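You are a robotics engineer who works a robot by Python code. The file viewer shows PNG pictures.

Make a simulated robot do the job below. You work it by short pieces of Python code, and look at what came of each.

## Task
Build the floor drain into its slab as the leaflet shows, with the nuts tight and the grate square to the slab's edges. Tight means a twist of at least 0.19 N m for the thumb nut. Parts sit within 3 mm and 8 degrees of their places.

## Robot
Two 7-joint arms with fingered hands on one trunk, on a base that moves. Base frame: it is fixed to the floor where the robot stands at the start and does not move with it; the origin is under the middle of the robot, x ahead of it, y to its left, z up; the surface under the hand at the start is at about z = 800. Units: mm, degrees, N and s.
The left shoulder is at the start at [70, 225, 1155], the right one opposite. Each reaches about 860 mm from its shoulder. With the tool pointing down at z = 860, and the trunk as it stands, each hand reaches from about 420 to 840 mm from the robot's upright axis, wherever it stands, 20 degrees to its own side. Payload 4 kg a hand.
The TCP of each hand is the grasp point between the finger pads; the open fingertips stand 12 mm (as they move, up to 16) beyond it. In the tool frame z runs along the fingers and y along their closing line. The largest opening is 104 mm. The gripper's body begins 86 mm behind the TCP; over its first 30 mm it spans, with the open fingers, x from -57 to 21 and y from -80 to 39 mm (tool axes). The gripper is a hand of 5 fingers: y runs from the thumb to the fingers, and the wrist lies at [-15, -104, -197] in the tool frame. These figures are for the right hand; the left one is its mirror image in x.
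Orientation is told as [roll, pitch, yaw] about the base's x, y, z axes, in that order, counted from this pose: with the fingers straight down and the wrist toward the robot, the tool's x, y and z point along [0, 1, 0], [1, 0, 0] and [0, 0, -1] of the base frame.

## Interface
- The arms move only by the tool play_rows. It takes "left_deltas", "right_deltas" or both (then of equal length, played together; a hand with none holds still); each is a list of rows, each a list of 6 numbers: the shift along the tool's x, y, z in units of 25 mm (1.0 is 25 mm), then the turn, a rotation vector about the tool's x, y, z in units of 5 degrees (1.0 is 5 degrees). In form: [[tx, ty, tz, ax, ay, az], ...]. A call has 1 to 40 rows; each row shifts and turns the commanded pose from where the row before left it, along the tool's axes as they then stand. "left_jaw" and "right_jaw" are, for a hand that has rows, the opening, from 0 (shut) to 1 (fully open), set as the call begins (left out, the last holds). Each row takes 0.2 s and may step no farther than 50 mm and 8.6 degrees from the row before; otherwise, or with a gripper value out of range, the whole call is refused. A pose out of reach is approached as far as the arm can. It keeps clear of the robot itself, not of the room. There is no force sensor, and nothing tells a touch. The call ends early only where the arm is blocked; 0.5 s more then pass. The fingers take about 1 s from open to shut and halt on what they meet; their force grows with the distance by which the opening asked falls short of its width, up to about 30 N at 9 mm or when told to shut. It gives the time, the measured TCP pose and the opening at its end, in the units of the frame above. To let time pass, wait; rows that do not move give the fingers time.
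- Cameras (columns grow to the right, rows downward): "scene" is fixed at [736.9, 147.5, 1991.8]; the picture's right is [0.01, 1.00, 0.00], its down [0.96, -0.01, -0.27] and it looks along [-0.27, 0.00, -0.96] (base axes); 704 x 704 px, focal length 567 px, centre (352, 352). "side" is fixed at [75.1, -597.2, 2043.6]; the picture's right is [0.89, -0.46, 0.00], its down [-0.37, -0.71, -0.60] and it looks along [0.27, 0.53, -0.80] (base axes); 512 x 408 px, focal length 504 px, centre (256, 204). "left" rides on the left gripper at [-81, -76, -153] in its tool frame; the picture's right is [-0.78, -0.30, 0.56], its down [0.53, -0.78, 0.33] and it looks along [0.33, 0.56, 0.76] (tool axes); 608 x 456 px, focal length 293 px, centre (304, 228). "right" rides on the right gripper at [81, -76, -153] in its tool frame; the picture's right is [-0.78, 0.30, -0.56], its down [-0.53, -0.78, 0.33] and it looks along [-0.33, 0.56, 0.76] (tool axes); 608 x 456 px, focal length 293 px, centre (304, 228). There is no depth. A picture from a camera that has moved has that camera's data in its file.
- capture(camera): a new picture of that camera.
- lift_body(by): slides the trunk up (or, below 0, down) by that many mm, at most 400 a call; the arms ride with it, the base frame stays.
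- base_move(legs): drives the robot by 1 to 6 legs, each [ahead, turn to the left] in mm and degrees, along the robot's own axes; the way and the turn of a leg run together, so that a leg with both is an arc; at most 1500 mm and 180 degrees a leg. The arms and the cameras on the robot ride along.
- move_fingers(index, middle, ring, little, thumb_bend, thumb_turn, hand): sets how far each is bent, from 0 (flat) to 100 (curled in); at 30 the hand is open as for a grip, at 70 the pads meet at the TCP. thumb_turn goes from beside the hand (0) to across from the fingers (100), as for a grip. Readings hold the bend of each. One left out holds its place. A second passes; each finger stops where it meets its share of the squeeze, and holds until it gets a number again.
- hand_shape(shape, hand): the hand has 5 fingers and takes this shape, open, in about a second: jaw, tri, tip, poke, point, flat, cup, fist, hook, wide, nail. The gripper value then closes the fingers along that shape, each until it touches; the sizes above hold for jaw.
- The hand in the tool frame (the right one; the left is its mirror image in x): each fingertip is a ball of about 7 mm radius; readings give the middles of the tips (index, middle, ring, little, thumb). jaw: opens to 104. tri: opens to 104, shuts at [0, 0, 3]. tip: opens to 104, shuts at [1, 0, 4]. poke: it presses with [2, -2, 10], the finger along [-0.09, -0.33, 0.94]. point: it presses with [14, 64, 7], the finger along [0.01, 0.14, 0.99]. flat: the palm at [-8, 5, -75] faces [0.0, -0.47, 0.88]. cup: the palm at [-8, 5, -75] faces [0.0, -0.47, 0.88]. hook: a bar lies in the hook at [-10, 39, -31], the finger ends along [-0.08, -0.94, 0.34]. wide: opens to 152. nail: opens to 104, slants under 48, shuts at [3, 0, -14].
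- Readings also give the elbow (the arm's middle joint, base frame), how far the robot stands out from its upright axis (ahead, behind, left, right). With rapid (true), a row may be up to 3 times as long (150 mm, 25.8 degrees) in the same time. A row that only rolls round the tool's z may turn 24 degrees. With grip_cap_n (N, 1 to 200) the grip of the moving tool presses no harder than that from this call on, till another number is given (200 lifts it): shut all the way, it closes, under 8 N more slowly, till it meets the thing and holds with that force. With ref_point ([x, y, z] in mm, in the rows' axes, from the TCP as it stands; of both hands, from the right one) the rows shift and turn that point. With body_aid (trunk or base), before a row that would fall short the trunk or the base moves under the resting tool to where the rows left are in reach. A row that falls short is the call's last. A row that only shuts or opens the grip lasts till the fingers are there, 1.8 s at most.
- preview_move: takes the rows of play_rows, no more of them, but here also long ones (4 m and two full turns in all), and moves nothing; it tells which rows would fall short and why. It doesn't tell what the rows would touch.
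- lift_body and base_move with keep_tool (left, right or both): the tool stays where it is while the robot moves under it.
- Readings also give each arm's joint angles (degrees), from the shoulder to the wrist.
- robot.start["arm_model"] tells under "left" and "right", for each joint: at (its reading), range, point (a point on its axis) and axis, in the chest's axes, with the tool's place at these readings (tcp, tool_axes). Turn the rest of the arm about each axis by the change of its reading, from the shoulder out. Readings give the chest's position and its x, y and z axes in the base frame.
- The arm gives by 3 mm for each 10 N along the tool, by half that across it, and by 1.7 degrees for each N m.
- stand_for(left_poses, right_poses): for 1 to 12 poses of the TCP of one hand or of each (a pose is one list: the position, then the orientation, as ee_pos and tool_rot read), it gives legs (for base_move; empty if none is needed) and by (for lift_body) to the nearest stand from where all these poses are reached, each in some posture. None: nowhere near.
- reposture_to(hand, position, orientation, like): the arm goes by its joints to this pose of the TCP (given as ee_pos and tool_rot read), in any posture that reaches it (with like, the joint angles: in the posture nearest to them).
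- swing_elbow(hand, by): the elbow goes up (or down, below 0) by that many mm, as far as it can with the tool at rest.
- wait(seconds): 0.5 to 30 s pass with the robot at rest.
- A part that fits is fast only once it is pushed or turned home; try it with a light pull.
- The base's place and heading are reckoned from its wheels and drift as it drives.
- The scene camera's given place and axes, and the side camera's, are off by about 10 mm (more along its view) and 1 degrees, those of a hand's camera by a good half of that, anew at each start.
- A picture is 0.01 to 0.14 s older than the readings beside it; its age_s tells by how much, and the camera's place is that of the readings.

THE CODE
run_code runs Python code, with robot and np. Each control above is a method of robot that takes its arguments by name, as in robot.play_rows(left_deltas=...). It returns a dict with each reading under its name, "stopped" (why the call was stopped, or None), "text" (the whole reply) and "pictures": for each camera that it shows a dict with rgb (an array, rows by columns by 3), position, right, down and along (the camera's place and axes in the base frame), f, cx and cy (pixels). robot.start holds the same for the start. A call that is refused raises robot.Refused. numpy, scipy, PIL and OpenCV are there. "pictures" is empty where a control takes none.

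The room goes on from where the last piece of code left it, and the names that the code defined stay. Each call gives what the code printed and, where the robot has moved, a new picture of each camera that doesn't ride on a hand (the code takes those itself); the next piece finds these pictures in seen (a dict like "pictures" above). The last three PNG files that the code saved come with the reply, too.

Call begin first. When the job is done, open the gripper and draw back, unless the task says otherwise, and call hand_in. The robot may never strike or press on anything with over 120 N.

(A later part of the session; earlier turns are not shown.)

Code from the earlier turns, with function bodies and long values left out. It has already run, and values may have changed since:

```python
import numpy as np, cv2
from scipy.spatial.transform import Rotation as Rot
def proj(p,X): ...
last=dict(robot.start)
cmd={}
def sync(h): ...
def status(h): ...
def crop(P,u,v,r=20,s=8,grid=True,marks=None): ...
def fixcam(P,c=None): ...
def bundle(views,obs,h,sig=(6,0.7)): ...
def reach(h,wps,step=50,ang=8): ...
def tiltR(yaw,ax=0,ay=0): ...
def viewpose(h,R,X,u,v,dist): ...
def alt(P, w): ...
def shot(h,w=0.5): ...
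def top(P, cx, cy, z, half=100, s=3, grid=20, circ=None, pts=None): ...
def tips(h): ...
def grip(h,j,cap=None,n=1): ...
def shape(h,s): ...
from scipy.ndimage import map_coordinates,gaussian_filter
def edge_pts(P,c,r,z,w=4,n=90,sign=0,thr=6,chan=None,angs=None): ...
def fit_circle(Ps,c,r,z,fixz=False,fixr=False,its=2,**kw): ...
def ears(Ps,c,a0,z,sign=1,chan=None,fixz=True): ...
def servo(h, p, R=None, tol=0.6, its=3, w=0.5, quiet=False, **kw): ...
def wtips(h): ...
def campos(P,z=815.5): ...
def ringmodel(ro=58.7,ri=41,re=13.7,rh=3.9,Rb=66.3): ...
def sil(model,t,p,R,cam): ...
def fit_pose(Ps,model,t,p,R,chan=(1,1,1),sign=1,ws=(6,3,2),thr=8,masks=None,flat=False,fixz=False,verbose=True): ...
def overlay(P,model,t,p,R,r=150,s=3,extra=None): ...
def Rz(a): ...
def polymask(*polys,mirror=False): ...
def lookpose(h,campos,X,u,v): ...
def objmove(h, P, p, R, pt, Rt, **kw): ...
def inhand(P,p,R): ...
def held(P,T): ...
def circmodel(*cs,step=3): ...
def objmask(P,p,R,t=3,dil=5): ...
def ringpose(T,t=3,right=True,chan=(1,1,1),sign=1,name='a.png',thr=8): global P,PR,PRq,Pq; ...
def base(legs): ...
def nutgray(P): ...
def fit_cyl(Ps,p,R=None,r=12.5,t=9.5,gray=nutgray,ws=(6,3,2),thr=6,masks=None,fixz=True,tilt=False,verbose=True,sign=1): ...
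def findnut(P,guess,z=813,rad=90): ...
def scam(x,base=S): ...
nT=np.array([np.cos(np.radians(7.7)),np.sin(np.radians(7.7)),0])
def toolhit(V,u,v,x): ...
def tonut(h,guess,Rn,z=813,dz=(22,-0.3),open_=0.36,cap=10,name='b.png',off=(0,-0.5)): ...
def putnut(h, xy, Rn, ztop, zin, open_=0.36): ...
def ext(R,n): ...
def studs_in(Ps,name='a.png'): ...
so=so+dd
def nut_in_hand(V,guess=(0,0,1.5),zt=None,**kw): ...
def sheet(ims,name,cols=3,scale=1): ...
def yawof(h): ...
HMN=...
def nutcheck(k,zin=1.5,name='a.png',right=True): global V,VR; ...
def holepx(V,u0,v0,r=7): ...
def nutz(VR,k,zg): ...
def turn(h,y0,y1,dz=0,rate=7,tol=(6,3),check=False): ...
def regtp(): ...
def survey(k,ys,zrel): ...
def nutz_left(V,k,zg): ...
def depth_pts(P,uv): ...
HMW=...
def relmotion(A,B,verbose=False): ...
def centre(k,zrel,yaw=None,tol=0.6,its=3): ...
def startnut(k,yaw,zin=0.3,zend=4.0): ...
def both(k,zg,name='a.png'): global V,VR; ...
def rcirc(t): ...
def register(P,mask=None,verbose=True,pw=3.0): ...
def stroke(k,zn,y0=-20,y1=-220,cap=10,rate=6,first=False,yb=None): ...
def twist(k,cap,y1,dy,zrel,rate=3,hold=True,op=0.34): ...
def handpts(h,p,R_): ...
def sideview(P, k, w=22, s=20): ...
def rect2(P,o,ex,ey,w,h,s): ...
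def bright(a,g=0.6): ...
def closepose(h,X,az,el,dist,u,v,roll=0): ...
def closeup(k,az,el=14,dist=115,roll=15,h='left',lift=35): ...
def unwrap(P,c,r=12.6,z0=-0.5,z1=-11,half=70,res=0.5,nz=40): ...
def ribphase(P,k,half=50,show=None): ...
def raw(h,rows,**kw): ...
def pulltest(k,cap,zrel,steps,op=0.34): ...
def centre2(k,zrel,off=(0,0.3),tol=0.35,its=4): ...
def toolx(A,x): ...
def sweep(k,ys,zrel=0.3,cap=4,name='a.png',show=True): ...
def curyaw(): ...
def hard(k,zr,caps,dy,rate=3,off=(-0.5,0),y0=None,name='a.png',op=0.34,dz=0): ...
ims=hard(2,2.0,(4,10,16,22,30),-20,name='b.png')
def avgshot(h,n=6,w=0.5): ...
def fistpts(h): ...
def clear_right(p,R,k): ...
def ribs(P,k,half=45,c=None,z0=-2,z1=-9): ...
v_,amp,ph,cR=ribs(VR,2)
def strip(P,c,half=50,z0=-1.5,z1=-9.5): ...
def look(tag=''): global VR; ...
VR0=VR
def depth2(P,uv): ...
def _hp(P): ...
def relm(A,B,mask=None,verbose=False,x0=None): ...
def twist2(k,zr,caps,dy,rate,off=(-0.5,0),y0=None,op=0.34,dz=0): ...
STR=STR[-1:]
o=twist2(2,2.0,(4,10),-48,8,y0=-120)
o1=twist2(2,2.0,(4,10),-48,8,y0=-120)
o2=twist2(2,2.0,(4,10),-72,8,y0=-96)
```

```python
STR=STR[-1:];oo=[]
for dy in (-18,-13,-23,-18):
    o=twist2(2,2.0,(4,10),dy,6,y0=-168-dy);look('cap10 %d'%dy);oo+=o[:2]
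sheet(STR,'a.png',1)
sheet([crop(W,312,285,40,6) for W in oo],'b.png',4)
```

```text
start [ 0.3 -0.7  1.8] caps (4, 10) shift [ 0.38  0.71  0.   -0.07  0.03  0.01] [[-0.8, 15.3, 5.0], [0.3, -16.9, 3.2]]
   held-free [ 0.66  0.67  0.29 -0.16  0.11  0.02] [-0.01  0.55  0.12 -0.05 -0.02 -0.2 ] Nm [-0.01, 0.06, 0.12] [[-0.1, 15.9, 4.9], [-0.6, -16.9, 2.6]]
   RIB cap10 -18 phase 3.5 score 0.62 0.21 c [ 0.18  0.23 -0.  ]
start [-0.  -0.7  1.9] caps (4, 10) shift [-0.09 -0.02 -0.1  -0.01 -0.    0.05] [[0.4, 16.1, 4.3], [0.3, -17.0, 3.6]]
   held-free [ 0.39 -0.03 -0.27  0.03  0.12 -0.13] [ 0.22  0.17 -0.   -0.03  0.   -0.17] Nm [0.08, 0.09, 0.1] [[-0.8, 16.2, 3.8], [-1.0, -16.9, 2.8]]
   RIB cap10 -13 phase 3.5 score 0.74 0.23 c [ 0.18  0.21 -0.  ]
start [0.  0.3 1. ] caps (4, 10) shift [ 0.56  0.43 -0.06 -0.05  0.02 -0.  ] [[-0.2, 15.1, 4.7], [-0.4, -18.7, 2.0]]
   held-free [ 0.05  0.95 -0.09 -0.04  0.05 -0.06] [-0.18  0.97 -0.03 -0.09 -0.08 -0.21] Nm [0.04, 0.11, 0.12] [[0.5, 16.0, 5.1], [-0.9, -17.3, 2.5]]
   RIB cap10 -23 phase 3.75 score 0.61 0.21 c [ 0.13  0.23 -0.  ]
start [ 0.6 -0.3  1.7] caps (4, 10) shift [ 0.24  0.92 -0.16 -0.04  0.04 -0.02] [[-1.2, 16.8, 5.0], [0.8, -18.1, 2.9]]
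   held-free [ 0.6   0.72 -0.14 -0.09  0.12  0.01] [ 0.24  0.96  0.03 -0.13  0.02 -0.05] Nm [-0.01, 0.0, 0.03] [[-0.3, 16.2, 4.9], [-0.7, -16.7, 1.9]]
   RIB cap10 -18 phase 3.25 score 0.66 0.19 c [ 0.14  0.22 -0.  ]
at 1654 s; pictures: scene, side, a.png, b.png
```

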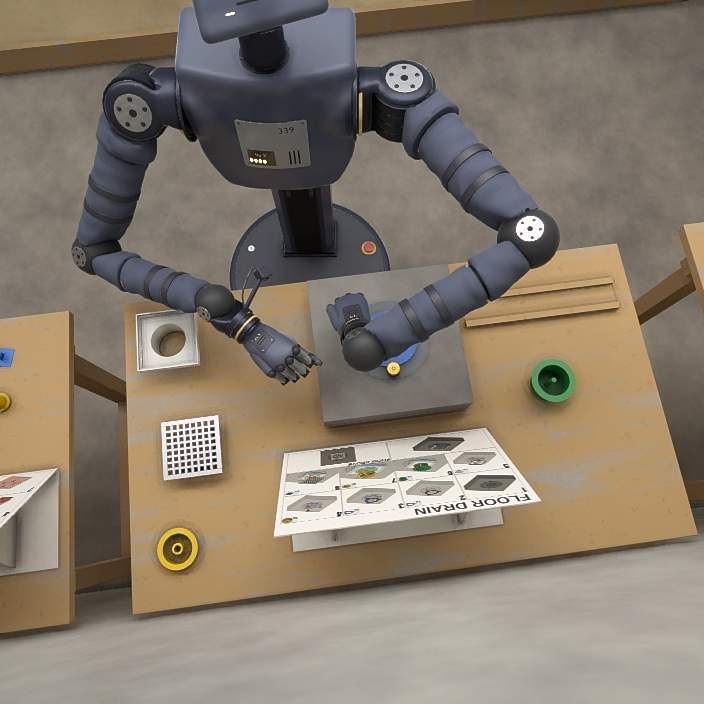

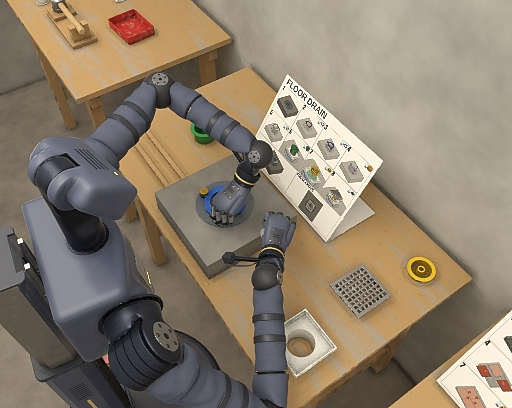

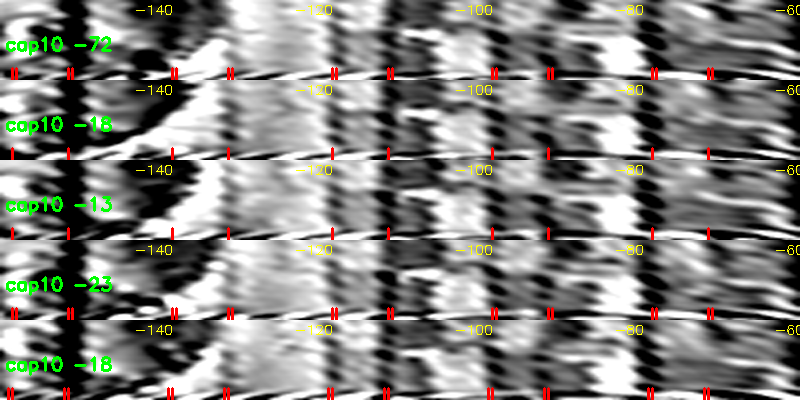

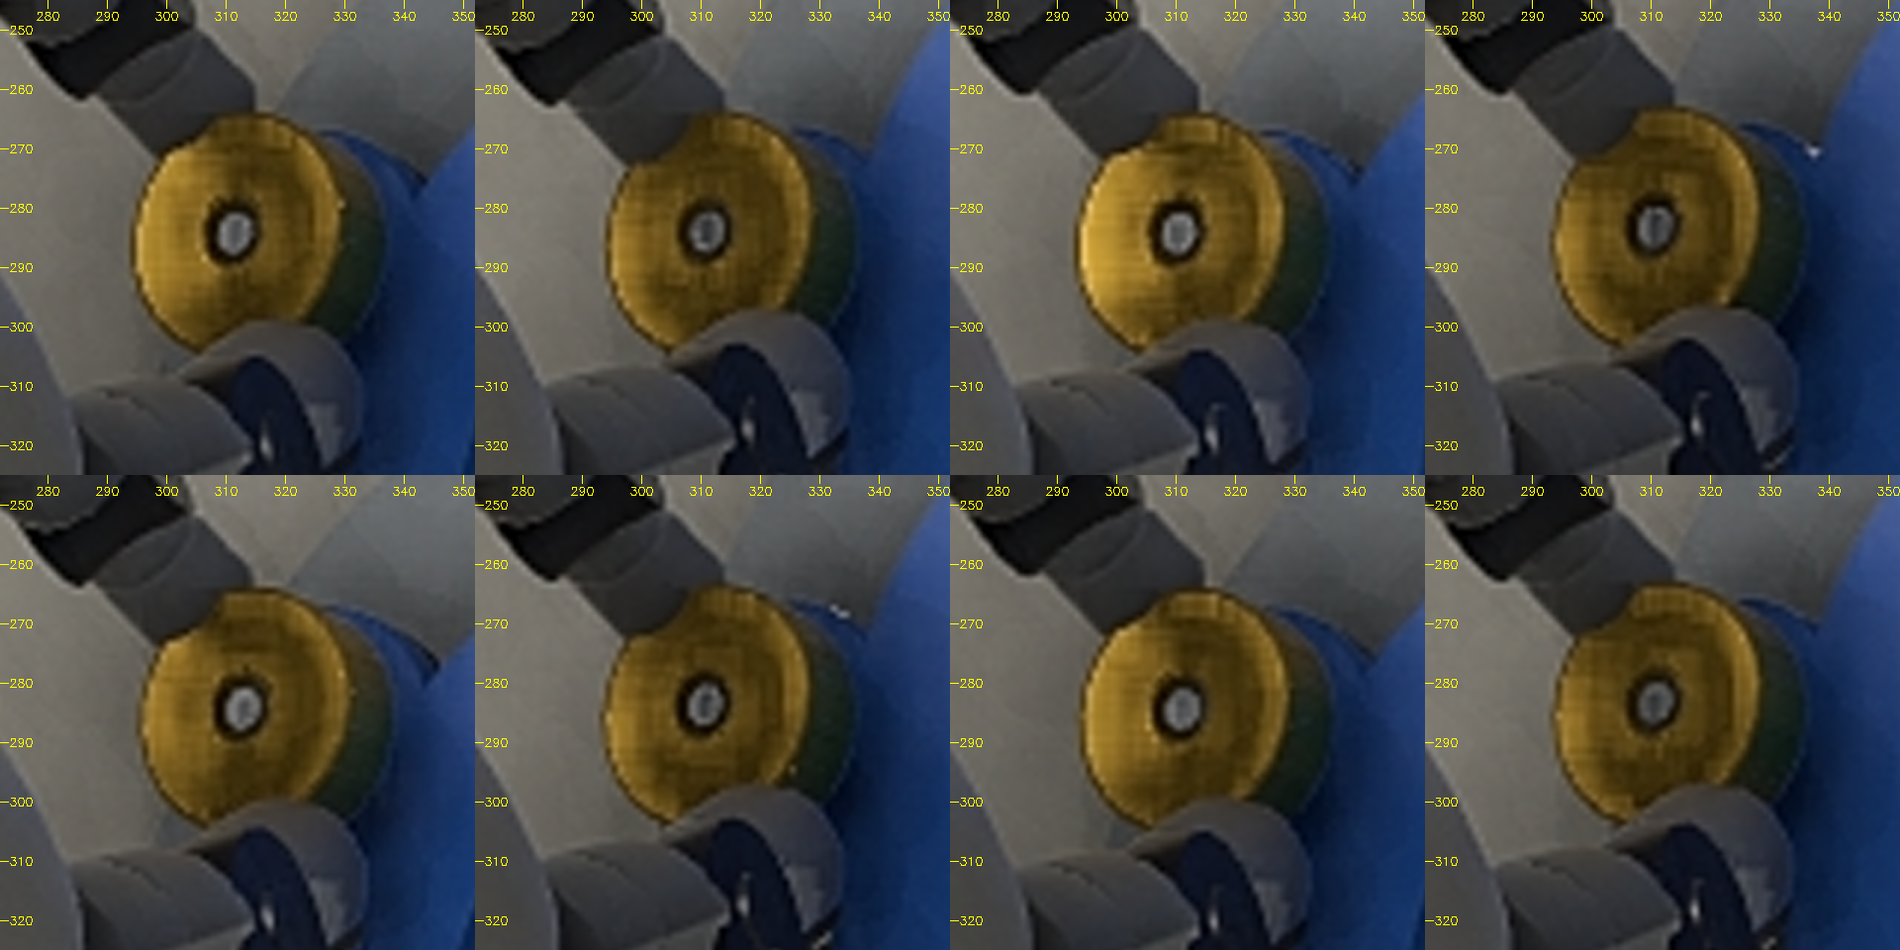

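```python
def _hp(P,s=1.0):
    a=np.asarray(P.get('rgbf',P['rgb'])).astype(np.float32);g=np.log(a.mean(2)+12)
    return cv2.GaussianBlur(g,(0,0),s)-cv2.GaussianBlur(g,(0,0),4.0*s)
def relm(A,B,mask=None,verbose=False):
    mask=HMW if mask is None else mask;a=np.asarray(A['rgb']).astype(int)
    brass=cv2.dilate(((a[...,0]-a[...,2]>75)&(a[...,2]<0.42*a[...,0])).astype(np.uint8),np.ones((9,9),np.uint8))>0
    def cam(x):
        Rr=Rot.from_rotvec(np.radians(x[3:])).as_matrix();Q=dict(A);Q['position']=A['tp']+x[:3]+Rr@(A['position']-A['tp'])
        for k in ('right','down','along'): Q[k]=Rr@A[k]
        return Q
    x=np.zeros(6)
    for s,st,n in ((8,4,12),(4,3,10),(2,2,8),(1,1,12)):
        ga,gb=_hp(A,s),_hp(B,s);gy,gx=np.gradient(ga);mag=np.hypot(gx,gy)
        mk=cv2.dilate(mask.astype(np.uint8),np.ones((int(4*s)+1,)*2,np.uint8))>0
        ok=(~mk)&(mag>0.003/s);b=int(6+s);ok[:b]=ok[-b:]=False;ok[:,:b]=ok[:,-b:]=False
        if s<3: ok&=~brass
        sub=np.zeros_like(ok);sub[::st,::st]=True;ok&=sub
        vv,uu=np.nonzero(ok);uv=np.stack([uu+.5,vv+.5],1);X=depth2(A,uv);I=ga[vv,uu];m_=mag[vv,uu];G=np.stack([gx[vv,uu],gy[vv,uu]],1)
        J=np.stack([np.einsum('ij,ij->i',(proj(cam(np.eye(6)[i]*0.01),X)-uv)/0.01,G) for i in range(6)],1)
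        for it in range(n):
            m=proj(cam(x),X);r=map_coordinates(gb,[m[:,1]-.5,m[:,0]-.5],order=1,mode='nearest')-I
            sg=np.sqrt(0.004**2+(0.25*s*m_)**2)*(3 if it<n/2 else 1);w=1/sg**2/(1+(r/sg)**2)
            dx=-np.linalg.solve(J.T@(J*w[:,None]),J.T@(w*r));x+=dx*1.2
    if verbose: print(len(uu),np.median(np.abs(r)).round(4),np.abs(dx).max().round(4))
    return x
print('buckle, again:',toolx(o1[2],relm(o1[2],o1[1],verbose=True)),toolx(ims[3],relm(ims[3],ims[2],verbose=True)))
def twist3(k,zr,jaw,dy,rate,off=(-0.5,0),y0=None,op=0.34,dz=0,cap=30):
    if y0 is not None and abs(curyaw()-y0)>0.1: turn('left',curyaw(),y0,rate=8)
    V=centre2(k,zr,off=off,tol=0.5,its=3);F=shot('left',0.5)
    grip('left',0,cap=4);grip('left',jaw,cap=cap)
    A=shot('left',0.5);x=relm(F,A);sel=[0,4] if last['left_shape']=='tip' else [0,1,4]
    print('start',(V['tp']-so[k]).round(1),'jaw',jaw,'shift',toolx(F,x),A['tips'][sel].tolist())
    if np.linalg.norm(x[:3])<=3 and dy:
        y=curyaw();turn('left',y,y+dy,rate=rate,dz=dz,tol=(12,4))
    else: print('no twist')
    A1=shot('left',0);A2=shot('left',1.0);A3=shot('left',0.5)
    grip('left',op,n=2);B=shot('left',1.5);xs=[relm(B,W) for W in (A1,A2,A3)]
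    print('   held-free',toolx(B,xs[0]),toolx(B,xs[2]),'Nm',[round(float(x[5]/1.7),2) for x in xs],A3['tips'][sel].tolist())
    return A,A3,B,xs
STR=STR[-1:];oo=[]
for jaw in (0.15,0.125):
    o=twist3(2,2.0,jaw,-18,6,y0=-150);look('jaw %.3f'%jaw);oo+=o[:2]
sheet(STR,'a.png',1)
sheet([crop(W,312,285,40,6) for W in oo],'b.png',4)
```

```text
98802 0.0047 0.0002
64966 0.0065 0.0059
buckle, again: [ 1.    0.41 -0.07 -0.1   0.14 -0.  ] [ 3.37  0.16  0.69 -0.02  0.52 -0.16]
start [0.3 0.3 2.2] jaw 0.15 shift [ 0.66  0.86  0.43 -0.    0.02 -0.  ] [[0.3, 14.6, 4.3], [-0.4, -18.7, 2.4]]
   held-free [ 0.24  0.61  0.37 -0.08  0.08 -0.02] [ 0.18  0.81  0.36 -0.03 -0.   -0.16] Nm [0.01, 0.09, 0.1] [[0.2, 15.9, 3.8], [-2.6, -17.1, 2.7]]
   RIB jaw 0.150 phase 3.25 score 0.74 0.31 c [ 0.09  0.13 -0.  ]
start [ 0.4 -0.   2.1] jaw 0.125 shift [ 1.43 -0.19 -0.16 -0.01  0.1  -0.05] [[-14.2, 11.0, 3.4], [1.6, -14.1, 2.5]]
   held-free [-6.48 -0.07  0.52 -0.05 -0.36  0.01] [-6.77 -0.07  0.56 -0.08 -0.61  0.06] Nm [-0.01, 0.03, -0.04] [[-1.2, 13.3, 2.8], [2.0, -16.7, 1.8]]
   RIB jaw 0.125 phase 4.5 score 0.59 0.28 c [ 0.05  0.21 -0.  ]
at 1681 s; pictures: scene, side, a.png, b.png
```

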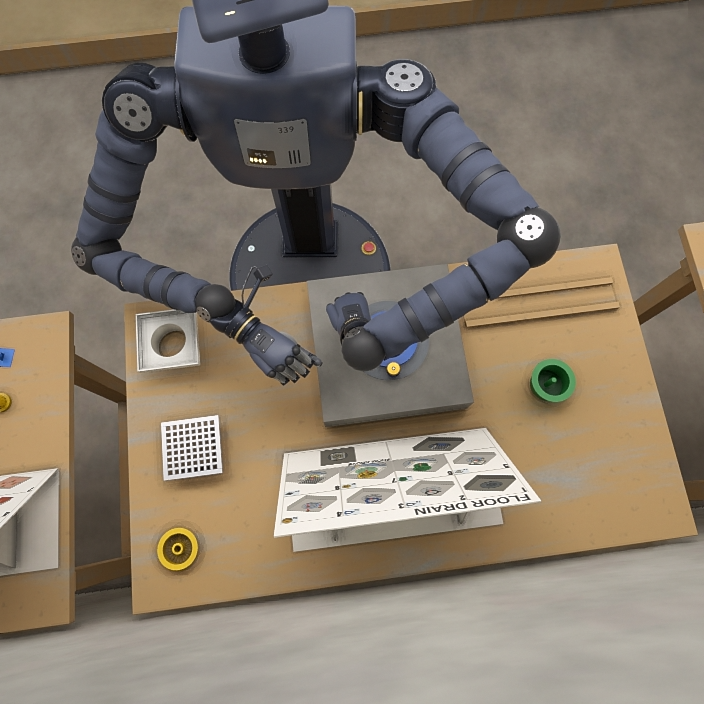

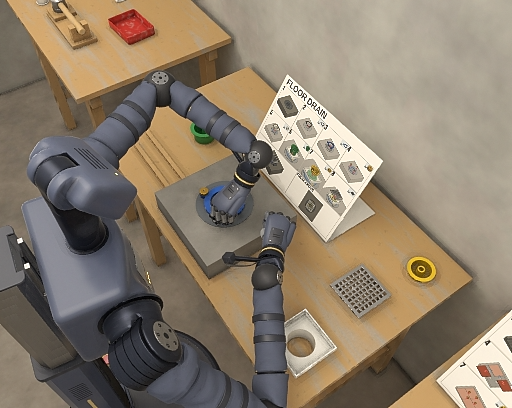

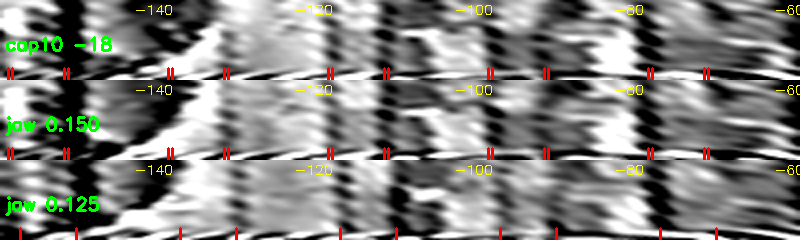

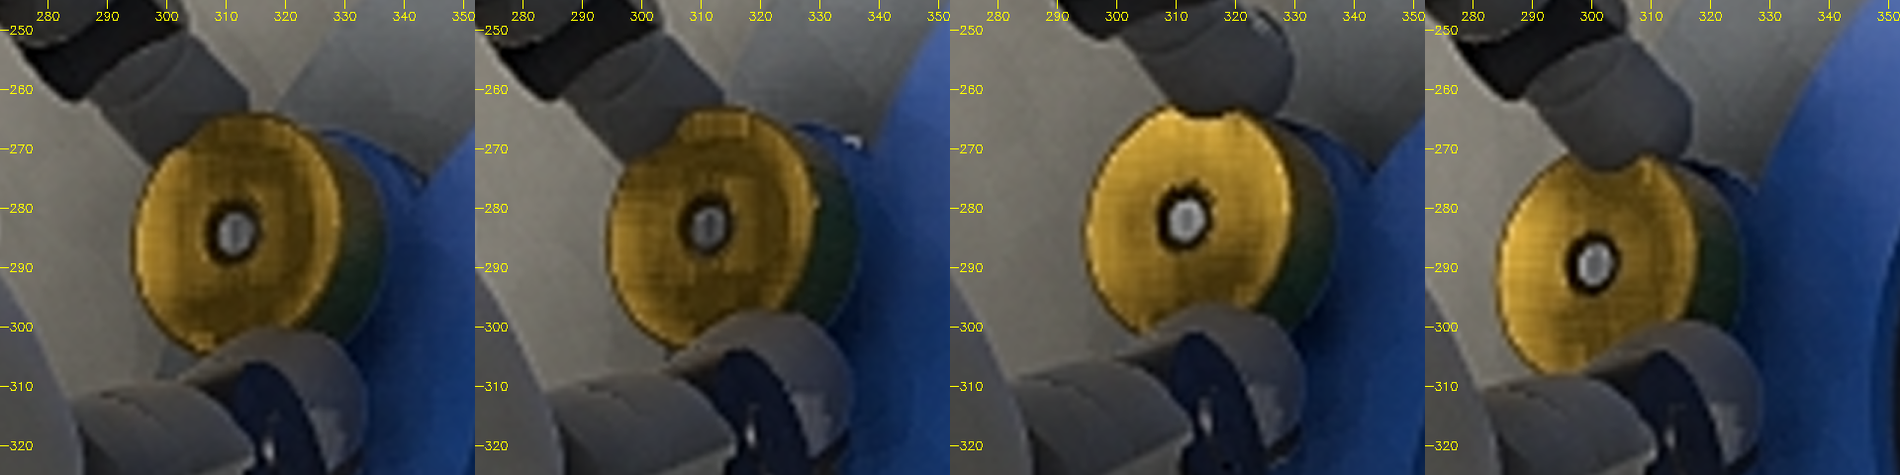

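```python
turn('left',curyaw(),-70,rate=8)
V=centre2(2,2.0,tol=0.5,its=3,off=(-0.5,0));grip('left',0,cap=4);grip('left',0,cap=10)
y=-70;ims=[];STR=STR[-1:];log=[]
while y>-200:
    turn('left',y,y-6,rate=6,tol=(12,4));y-=6
    A=register(shot('left',0.5),HMN,verbose=False);t=A['tips'][[0,4]];n=A['tR'].T@(so[2]-A['tp'])
    P=shot('right',0)
    for kk in ('position','right','down','along','tp'): P[kk]=VR0[kk]
    p,s,s2,v=strip(P,cR+[0.1,0.2,0])
    print(y,'nut',n.round(1),'index',t[0],'thumb',t[1],'rib',p,s,s2);ims.append(crop(A,312,285,36,4))
    if np.linalg.norm(n[:2])>5: break
grip('left',0.34,n=2)
sheet(ims,'b.png',6)
```

```text
-76 nut [-0.6  0.3  1.9] index [-0.9 16.3  5.1] thumb [ -1.6 -16.6   3.6] rib 3.0 0.31 0.3
-82 nut [-1.   0.2  2.1] index [-0.8 14.6  5.5] thumb [ -2.9 -16.9   2.2] rib 9.75 0.54 0.29
-88 nut [-0.6  0.2  1.8] index [-0.7 16.5  4.6] thumb [ -2.9 -16.9   2.2] rib 10.5 0.45 0.39
-94 nut [-1.   0.4  2.1] index [-0.7 16.5  4.6] thumb [ -4.1 -17.2   3.8] rib 11.25 0.37 0.17
-100 nut [-0.6  0.4  2.3] index [ 0.4 16.3  4.9] thumb [ -4.1 -17.2   3.8] rib 5.0 0.37 0.2
-106 nut [4.  0.  1.4] index [-2.4 14.6  4.9] thumb [ -0.4 -17.5   3.2] rib 15.5 0.31 0.28
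-112 nut [ 3.7 -0.1  1. ] index [-1.  14.4  5.1] thumb [ -2.5 -17.4   2.9] rib 2.5 0.55 0.12
-118 nut [ 3.4 -0.   1.3] index [-1.  14.4  5.1] thumb [ -3.5 -16.7   3. ] rib 15.75 0.39 0.11
-124 nut [ 1.7 -0.   1.5] index [-1.  14.4  5.1] thumb [  1.2 -17.5   3.6] rib 11.75 0.47 0.16
-130 nut [0.9 0.1 1.7] index [-0.8 16.2  4.6] thumb [  0.2 -17.3   3.9] rib 10.5 0.43 0.42
-136 nut [0.1 0.3 1.6] index [-0.8 16.2  4.6] thumb [ -0.5 -16.7   4.6] rib 1.0 0.22 0.05
-142 nut [-0.5  0.4  1.6] index [-0.8 16.2  4.6] thumb [ -2.6 -17.1   4. ] rib 10.25 0.52 0.34
-148 nut [-0.4  1.   1.6] index [ 0.3 17.7  5.7] thumb [ -2.3 -16.3   3. ] rib 9.25 0.29 0.28
-154 nut [-2.9  0.1  1.1] index [-1.3 15.7  4.3] thumb [  4.3 -15.5   2.5] rib 14.75 0.5 0.15
-160 nut [-3.8  0.9  1. ] index [-0.2 16.   4.9] thumb [  1.2 -15.    3.4] rib 14.5 0.57 0.17
-166 nut [-4.5  0.7  1.4] index [-0.2 16.   4.9] thumb [  0.6 -15.8   2.4] rib 5.25 0.41 0.37
-172 nut [-1.9  0.7  1.6] index [-0.9 16.9  4.3] thumb [  1.7 -15.9   2.9] rib 16.0 0.49 0.24
-178 nut [-2.7  0.5  1.6] index [-0.7 15.2  5.7] thumb [ -1.4 -15.9   2.9] rib 16.0 0.55 0.35
-184 nut [-2.2  0.7  1.6] index [-0.7 15.2  5.7] thumb [ -2.3 -16.8   2.4] rib 16.5 0.42 0.37
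-190 nut [-1.   0.4  1.6] index [ 0.3 16.1  5.7] thumb [ -2.3 -16.8   2.4] rib 16.75 0.72 0.31
-196 nut [-1.6  0.6  1.5] index [ 0.3 16.1  5.7] thumb [ -2.3 -16.8   2.4] rib 16.5 0.66 0.27
-202 nut [-3.   0.4  1.5] index [ 0.3 16.1  5.7] thumb [  1.  -16.2   3.2] rib 16.5 0.61 0.25
at 1716 s; pictures: scene, side, b.png
```

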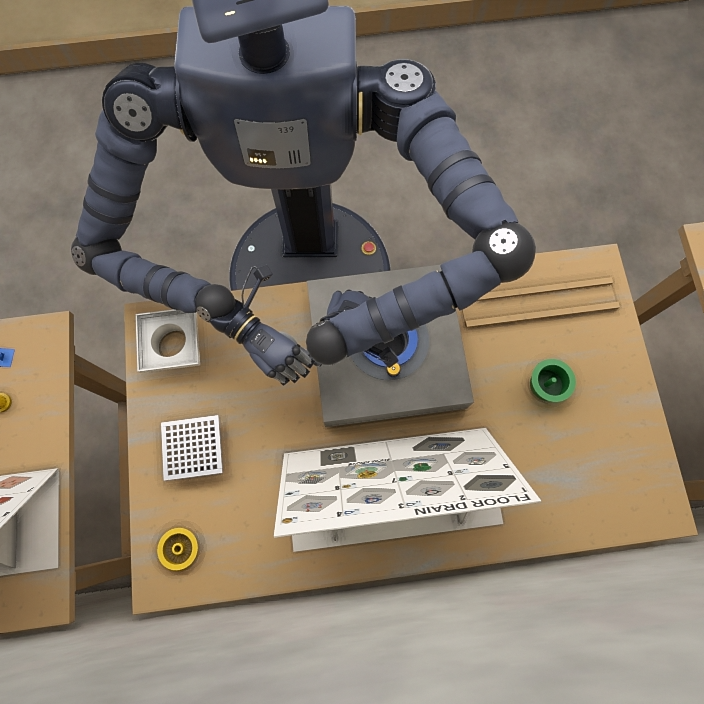

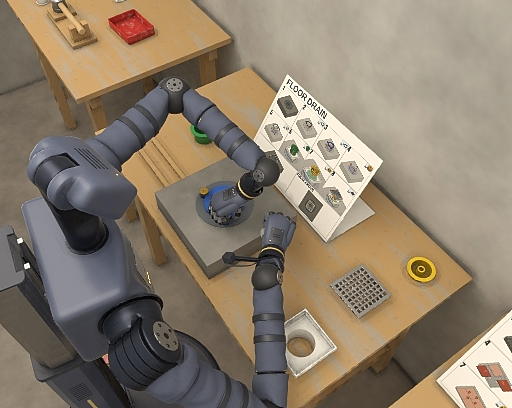

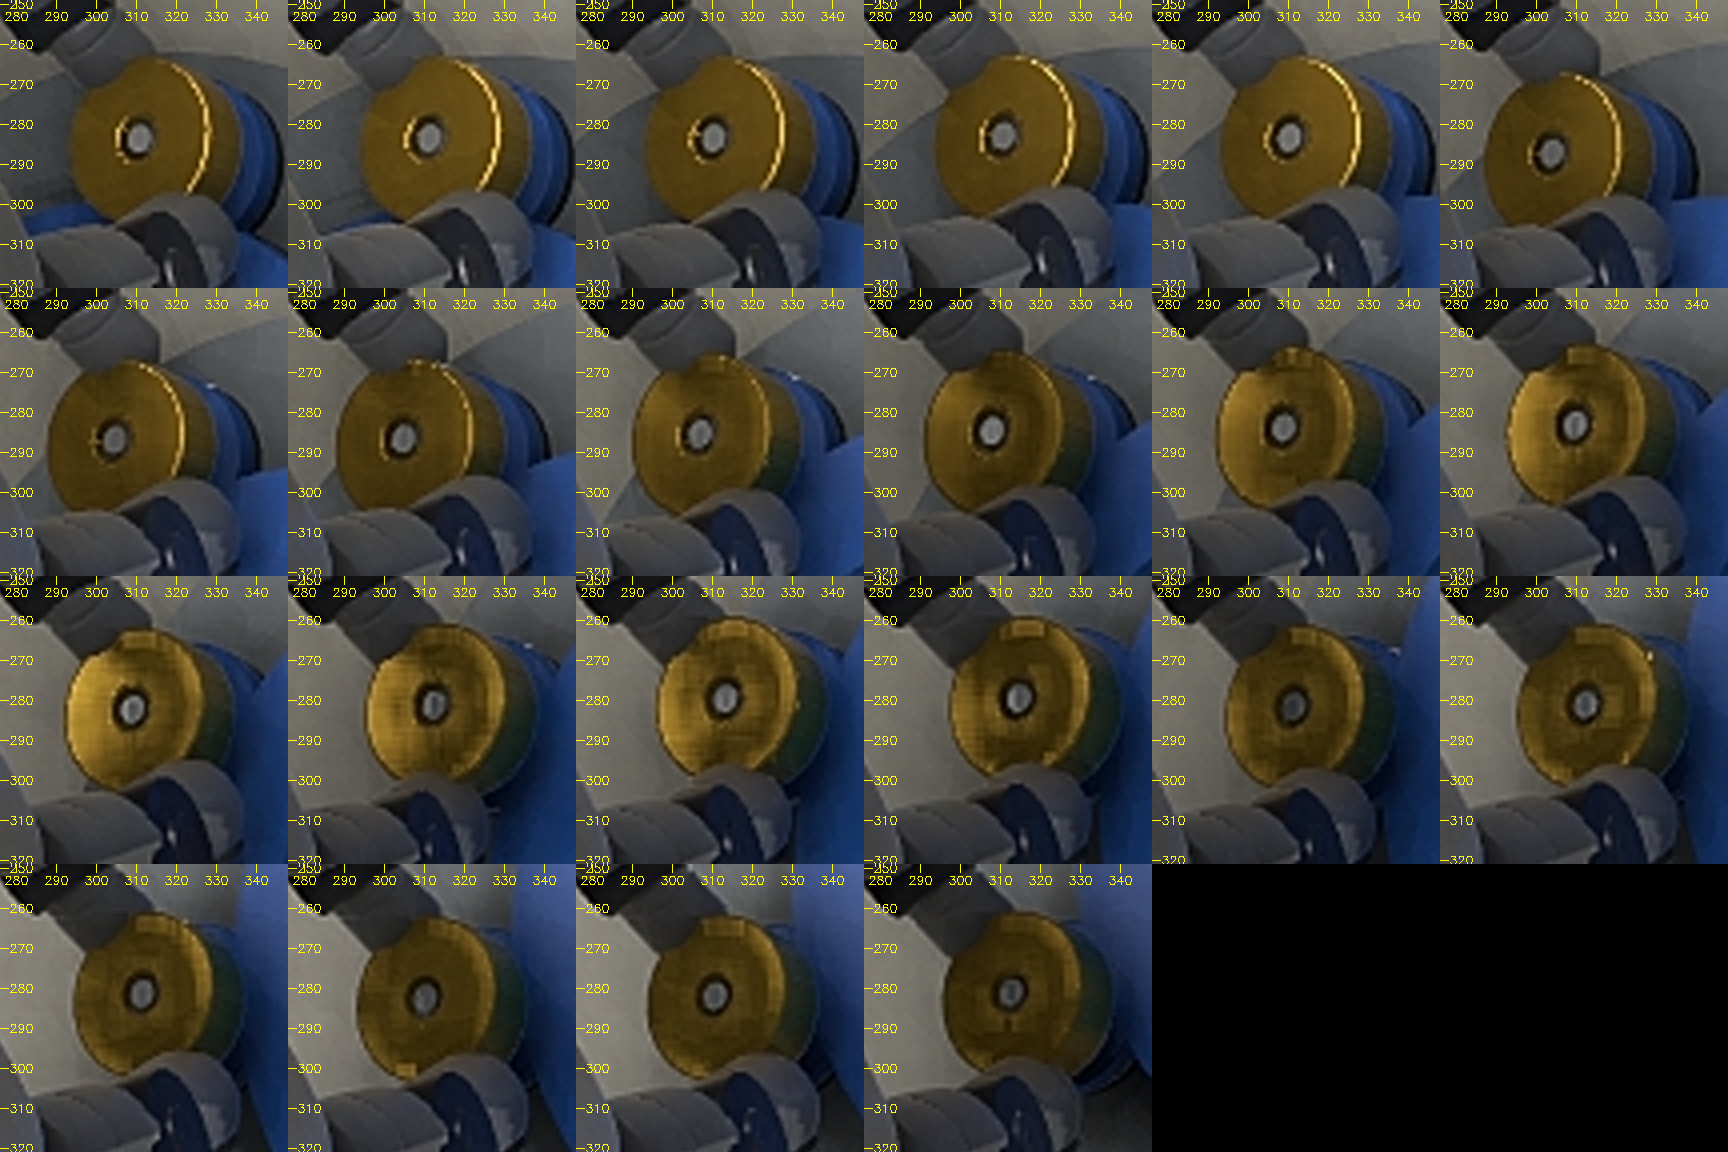

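```python
def peak(k,y0,cap=10,zr=2.0,lag=-3.6,step=4,maxd=48,off=(-0.5,0),op=0.34,mind=12):
    if abs(curyaw()-y0)>0.1: turn('left',curyaw(),y0,rate=8)
    V=centre2(k,zr,off=off,tol=0.5,its=3);grip('left',0,cap=4);grip('left',0,cap=cap);y=y0;tr=[]
    while y>y0-maxd:
        d=mind if y==y0 else step
        turn('left',y,y-d,rate=4,tol=(12,4));y-=d
        t=np.array(last['left_fingertips']);tr.append(t[4,0])
        if t[4,0]<=lag or t[0,0]<-5: break
    A1=shot('left',0.5);A2=shot('left',1.0)
    grip('left',op,n=2);B=shot('left',1.5);xs=[relm(B,W) for W in (A1,A2)]
    T=[round(float(x[5]/1.7),2) for x in xs]
    print('y',y0,'->',y,'thumb',[float(a) for a in tr],'held-free',toolx(B,xs[1]),'Nm',T)
    return T,A2
STR=[];look('now');oo=[]
for y0 in (-170,-178,-186,-194):
    T,A=peak(2,y0,maxd=36);look('%d %.2f'%(y0,T[1]));oo.append(A)
sheet(STR,'a.png',1)
sheet([crop(W,312,285,40,6) for W in oo],'b.png',4)
```

```text
RIB now phase 16.0 score 0.63 0.15 c [ 0.03  0.1  -0.  ]
y -170 -> -206 thumb [-1.9, -2.6, -2.6, -2.6, 5.2, 2.6, 1.9] held-free [ 4.13  0.82 -1.03 -0.    0.41  0.09] Nm [-0.02, -0.05]
   RIB -170 -0.05 phase 15.75 score 0.61 0.21 c [ 0.04  0.15 -0.  ]
y -178 -> -214 thumb [-3.0, -3.0, -2.8, 2.4, 1.4, 1.5, 1.3] held-free [ 0.91  0.17 -0.76 -0.03  0.02  0.01] Nm [0.03, -0.01]
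   RIB -178 -0.01 phase 15.5 score 0.6 0.11 c [ 0.03  0.1  -0.  ]
y -186 -> -222 thumb [-3.0, -0.1, -0.1, 0.6, 0.4, -0.9, -0.9] held-free [ 0.39  0.21 -0.13 -0.01 -0.   -0.17] Nm [0.09, 0.1]
   RIB -186 0.10 phase 15.5 score 0.49 0.19 c [ 0.08  0.25 -0.  ]
y -194 -> -230 thumb [-1.3, -0.3, -1.3, -1.4, -1.4, -2.1, -2.1] held-free [ 0.01 -0.18 -0.14 -0.02 -0.01 -0.27] Nm [0.14, 0.16]
   RIB -194 0.16 phase 15.5 score 0.59 0.17 c [ 0.07  0.31 -0.  ]
at 1784 s; pictures: scene, side, a.png, b.png
```

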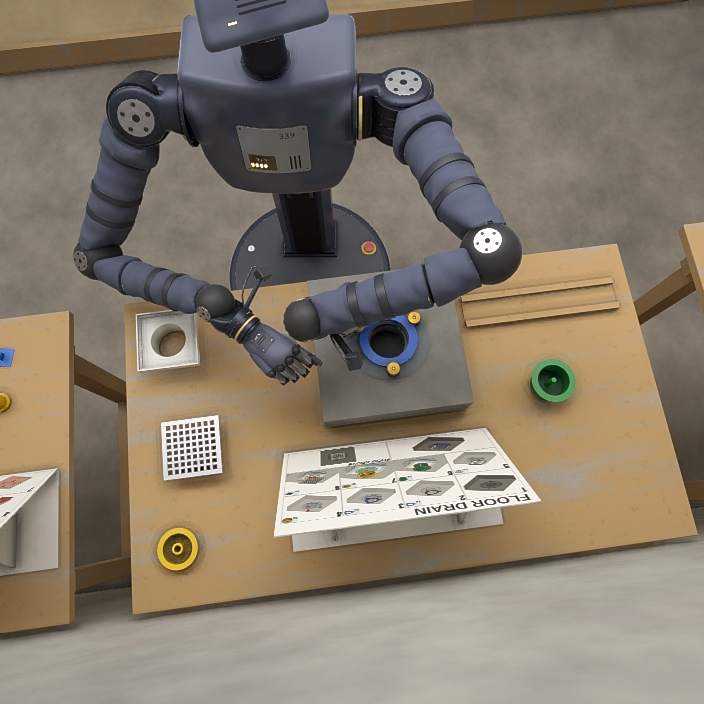

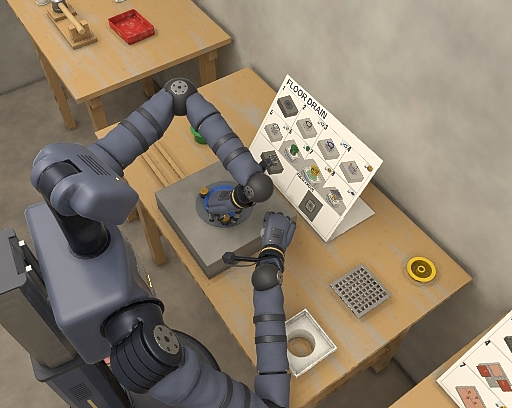

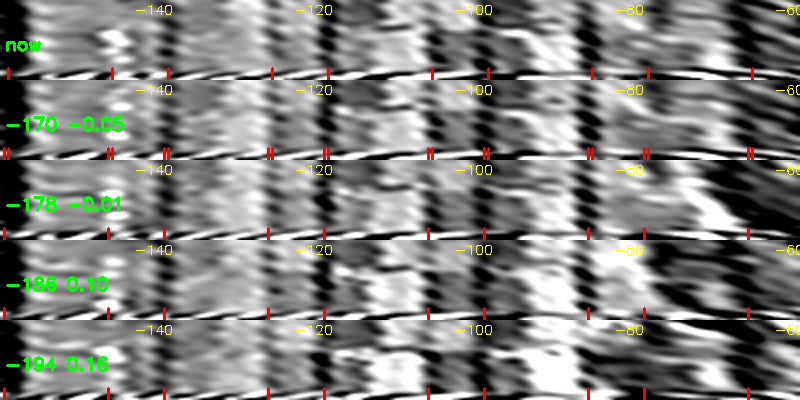

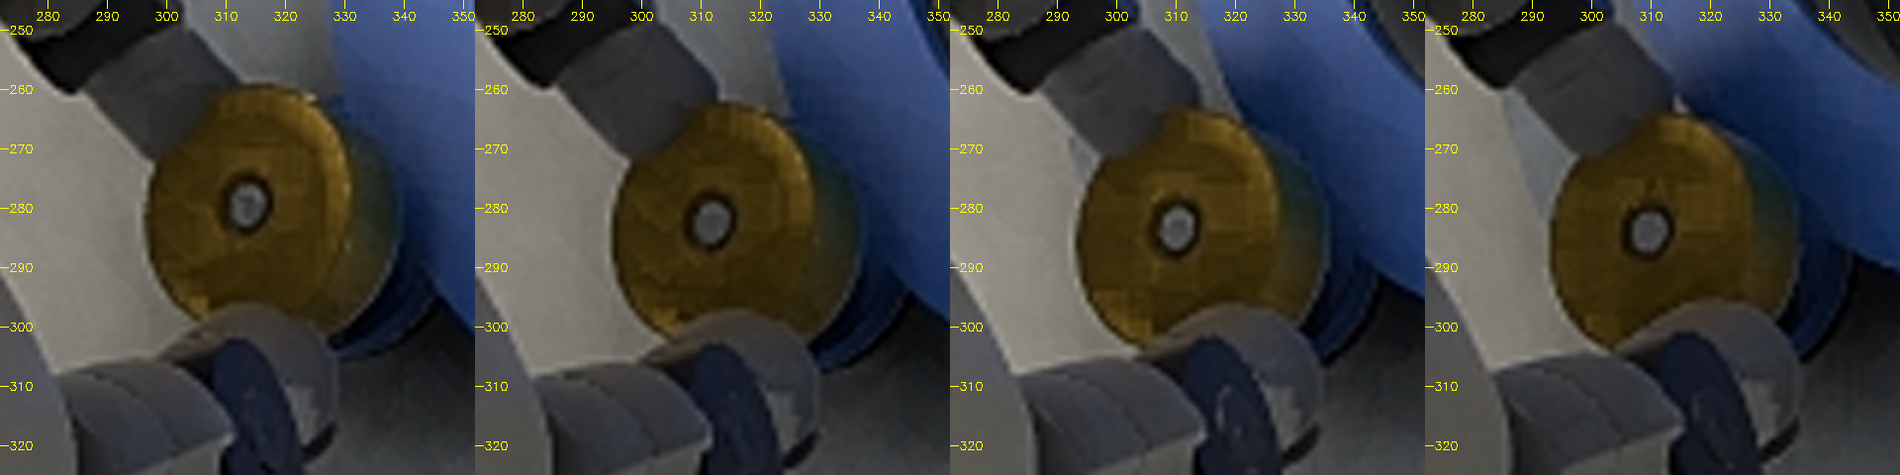

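```python
def corner(k,y0,seq,zr=2.0,off=(-0.5,0),op=0.34):
    # seq: list of (cap, yaw)
    if abs(curyaw()-y0)>0.1: turn('left',curyaw(),y0,rate=8)
    V=centre2(k,zr,off=off,tol=0.5,its=3);grip('left',0,cap=4);y=y0;tr=[];c0=4
    for cap,y1 in seq:
        if cap!=c0: grip('left',0,cap=cap);c0=cap
        if y1!=y: turn('left',y,y1,rate=4,tol=(12,4));y=y1
        t=np.array(last['left_fingertips']);tr.append((float(t[0,0]),float(t[4,0])))
    A1=shot('left',0.5);A2=shot('left',1.0)
    grip('left',op,n=2);B=shot('left',1.5);xs=[relm(B,W) for W in (A1,A2)]
    T=[round(float(x[5]/1.7),2) for x in xs]
    print('y',y0,seq,'index,thumb',tr,'held-free',toolx(B,xs[1]),'Nm',T)
    return T,A2
STR=STR[-1:];oo=[]
for y0,seq in ((-174,[(10,-191)]),(-174,[(10,-184),(14,-191)])):
    T,A=corner(2,y0,seq);look('%.2f'%(T[1]));oo.append(A)
sheet(STR,'a.png',1)
sheet([crop(W,312,285,40,6) for W in oo],'b.png',4)
```

```text
y -174 [(10, -191)] index,thumb [(0.8, -3.6)] held-free [ 0.27  0.13  0.1  -0.02 -0.02 -0.35] Nm [0.12, 0.21]
   RIB 0.21 phase 15.25 score 0.66 0.23 c [ 0.03  0.17 -0.  ]
y -174 [(10, -184), (14, -191)] index,thumb [(0.0, -1.8), (0.3, -3.1)] held-free [ 0.87  0.79 -0.1  -0.09  0.04 -0.26] Nm [0.11, 0.15]
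   RIB 0.15 phase 15.0 score 0.63 0.26 c [ 0.03  0.11 -0.  ]
at 1813 s; pictures: scene, side, a.png, b.png
```

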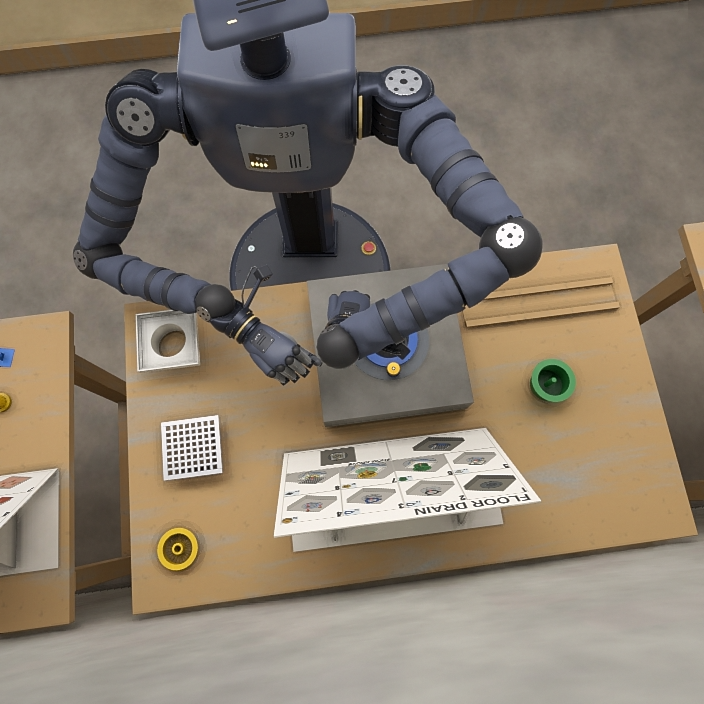

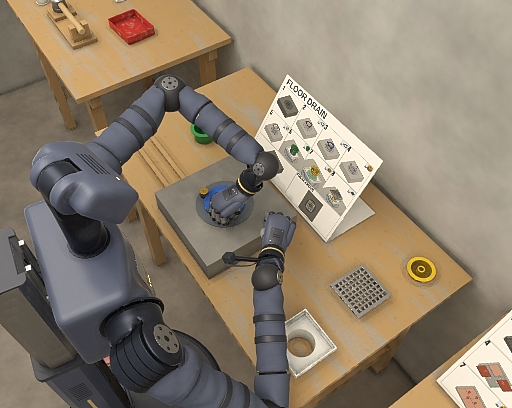

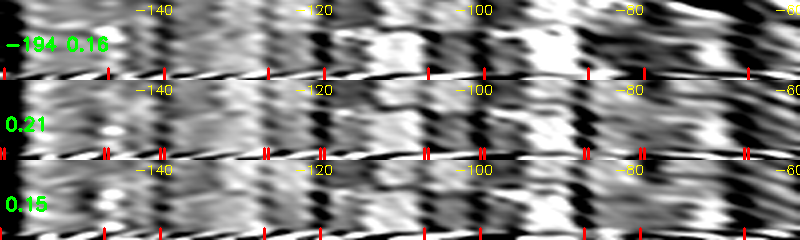

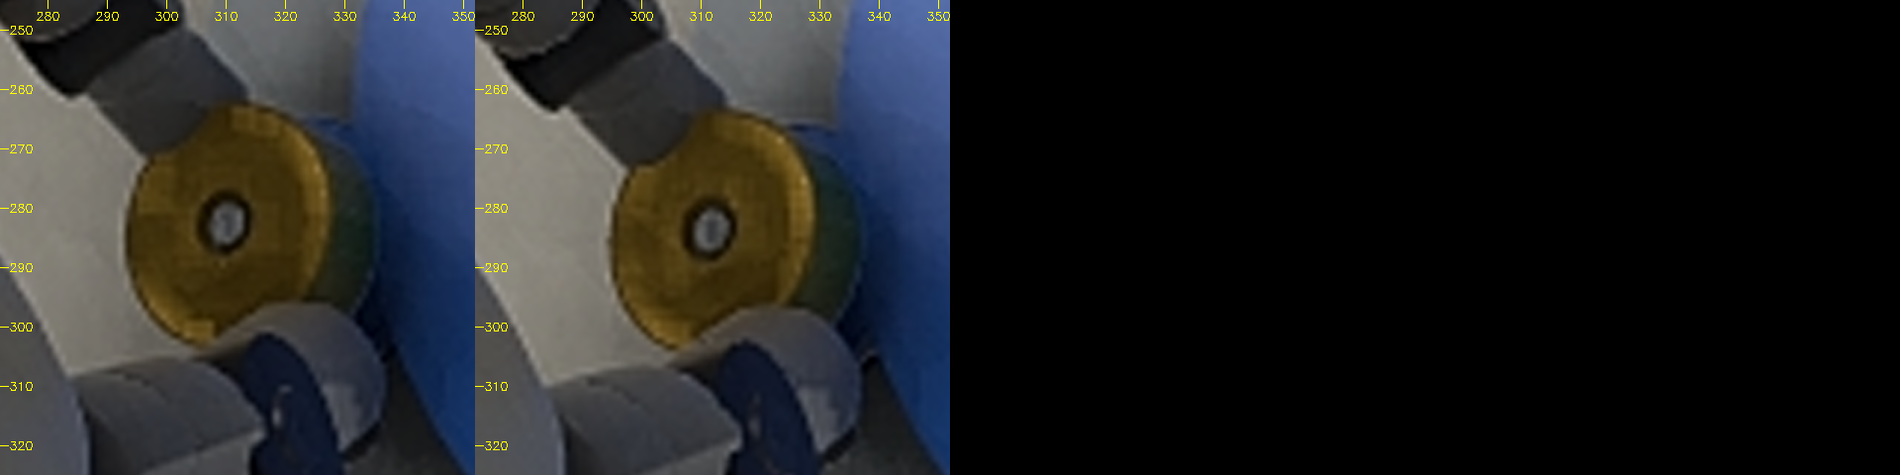

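```python
def corner(k,y0,seq,zr=2.0,off=(-0.5,0),op=0.34,ws=(0.5,1.0,1.0)):
    if abs(curyaw()-y0)>0.1: turn('left',curyaw(),y0,rate=8)
    V=centre2(k,zr,off=off,tol=0.5,its=3);grip('left',0,cap=4);y=y0;tr=[];c0=4
    for cap,y1 in seq:
        if cap!=c0: grip('left',0,cap=cap);c0=cap
        if y1!=y: turn('left',y,y1,rate=4,tol=(12,4));y=y1
        t=np.array(last['left_fingertips']);tr.append((float(t[0,0]),float(t[4,0])))
    As=[shot('left',w) for w in ws]
    grip('left',op,n=2);B=shot('left',2.0);xs=[relm(B,W) for W in As]
    T=[round(float(x[5]/1.7),2) for x in xs]
    print('y',y0,seq,'index,thumb',tr,As[-1]['tips'][[0,4]].tolist(),'\n   held-free',toolx(B,xs[-1]),'Nm',T)
    return T,As[-1]
STR=STR[-1:];oo=[]
for y0,seq in ((-170,[(10,-186),(16,-194)]),(-170,[(10,-186),(16,-190),(22,-196)])):
    T,A=corner(2,y0,seq);look('%.2f'%(T[-1]));oo.append(A)
sheet(STR,'a.png',1)
sheet([crop(W,312,285,40,6) for W in oo],'b.png',2)
```

```text
left t=1823.4 pos [382.7 160.7 896.4] rot [-0.9, -0.2, 167.0] err [ 2.63 14.88  0.82] [ 0.92 -0.02  1.  ] w 11.5 stop None
time_s: 1823.4
left_ee_pos: [382.7, 160.7, 896.4]
left_tool_rot: [-0.9, -0.2, 167.0]
left_grip_width: 11.5
left_shape: tip
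left_bend: [71.0, 100.0, 100.0, 100.0, 63.0, 100.0]
left_fingertips: [[-3.0, 6.5, 2.5], [8.9, -2.0, -58.5], [24.8, -5.1, -65.4], [37.2, -5.6, -70.3], [2.0, -14.0, 2.2]]
left_joint angles: [97.3, 31.8, -108.4, 100.7, 122.5, -98.1, -127.1]
left_elbow: [345.4, 382.3, 1171.3]
righ
Traceback (most recent call last):
  File "code122", line 16, in <module>
    T,A=corner(2,y0,seq);look('%.2f'%(T[-1]));oo.append(A)
        ~~~~~~^^^^^^^^^^
  File "code122", line 7, in corner
    if y1!=y: turn('left',y,y1,rate=4,tol=(12,4));y=y1
              ~~~~^^^^^^^^^^^^^^^^^^^^^^^^^^^^^^^
  File "code65", line 5, in turn
    return path(h,wps,step=25,ang=rate+0.5,quiet=True,tol=tol,check=check)
  File "code7", line 16, in path
    print(r['text'][:400]);sync(h); raise RuntimeError('stopped/off: '+str(r['stopped']))
                                    ^^^^^^^^^^^^^^^^^^^^^^^^^^^^^^^^^^^^^^^^^^^^^^^^^^^^^
RuntimeError: stopped/off: None
at 1823 s; pictures: scene, side
```

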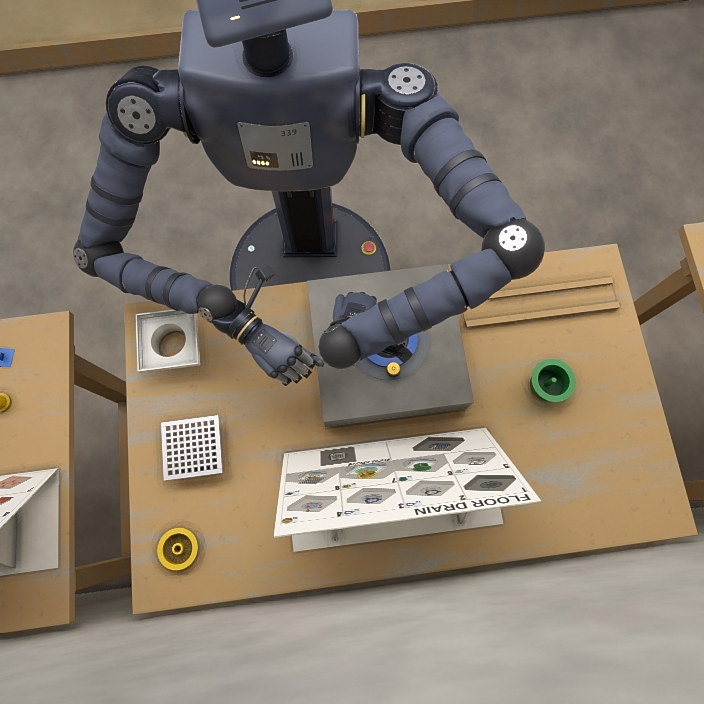

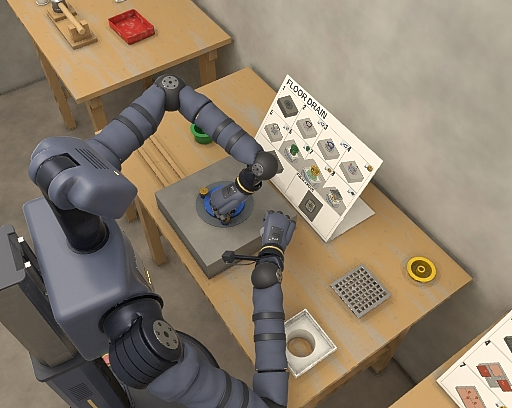

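```python
Ab=shot('left',0)
grip('left',0.34,cap=10,n=2);B=shot('left',1.5);print(B['tp']-so[2]);sync('left');cmd['left']=(cmd['left'][0],tiltR(-194));status('left')
look('after');sheet(STR,'a.png',1)
sheet([crop(W,312,285,50,6) for W in (Ab,B)],'b.png',2)
V=register(B,HMN)
```

```text
[-0.46 -1.15  1.68]
left t=1826.4 pos [379.5 146.8 898.9] rot [-0.3, -0.1, 166.9] err [0. 0. 0.] [0.32 0.03 0.9 ] w 35.2 stop None
   RIB after phase 16.75 score 0.73 0.19 c [-0.18 -0.4  -0.  ]
reg [0.03 0.46 0.11] 103 0.24
at 1826 s; pictures: scene, side, a.png, b.png
```

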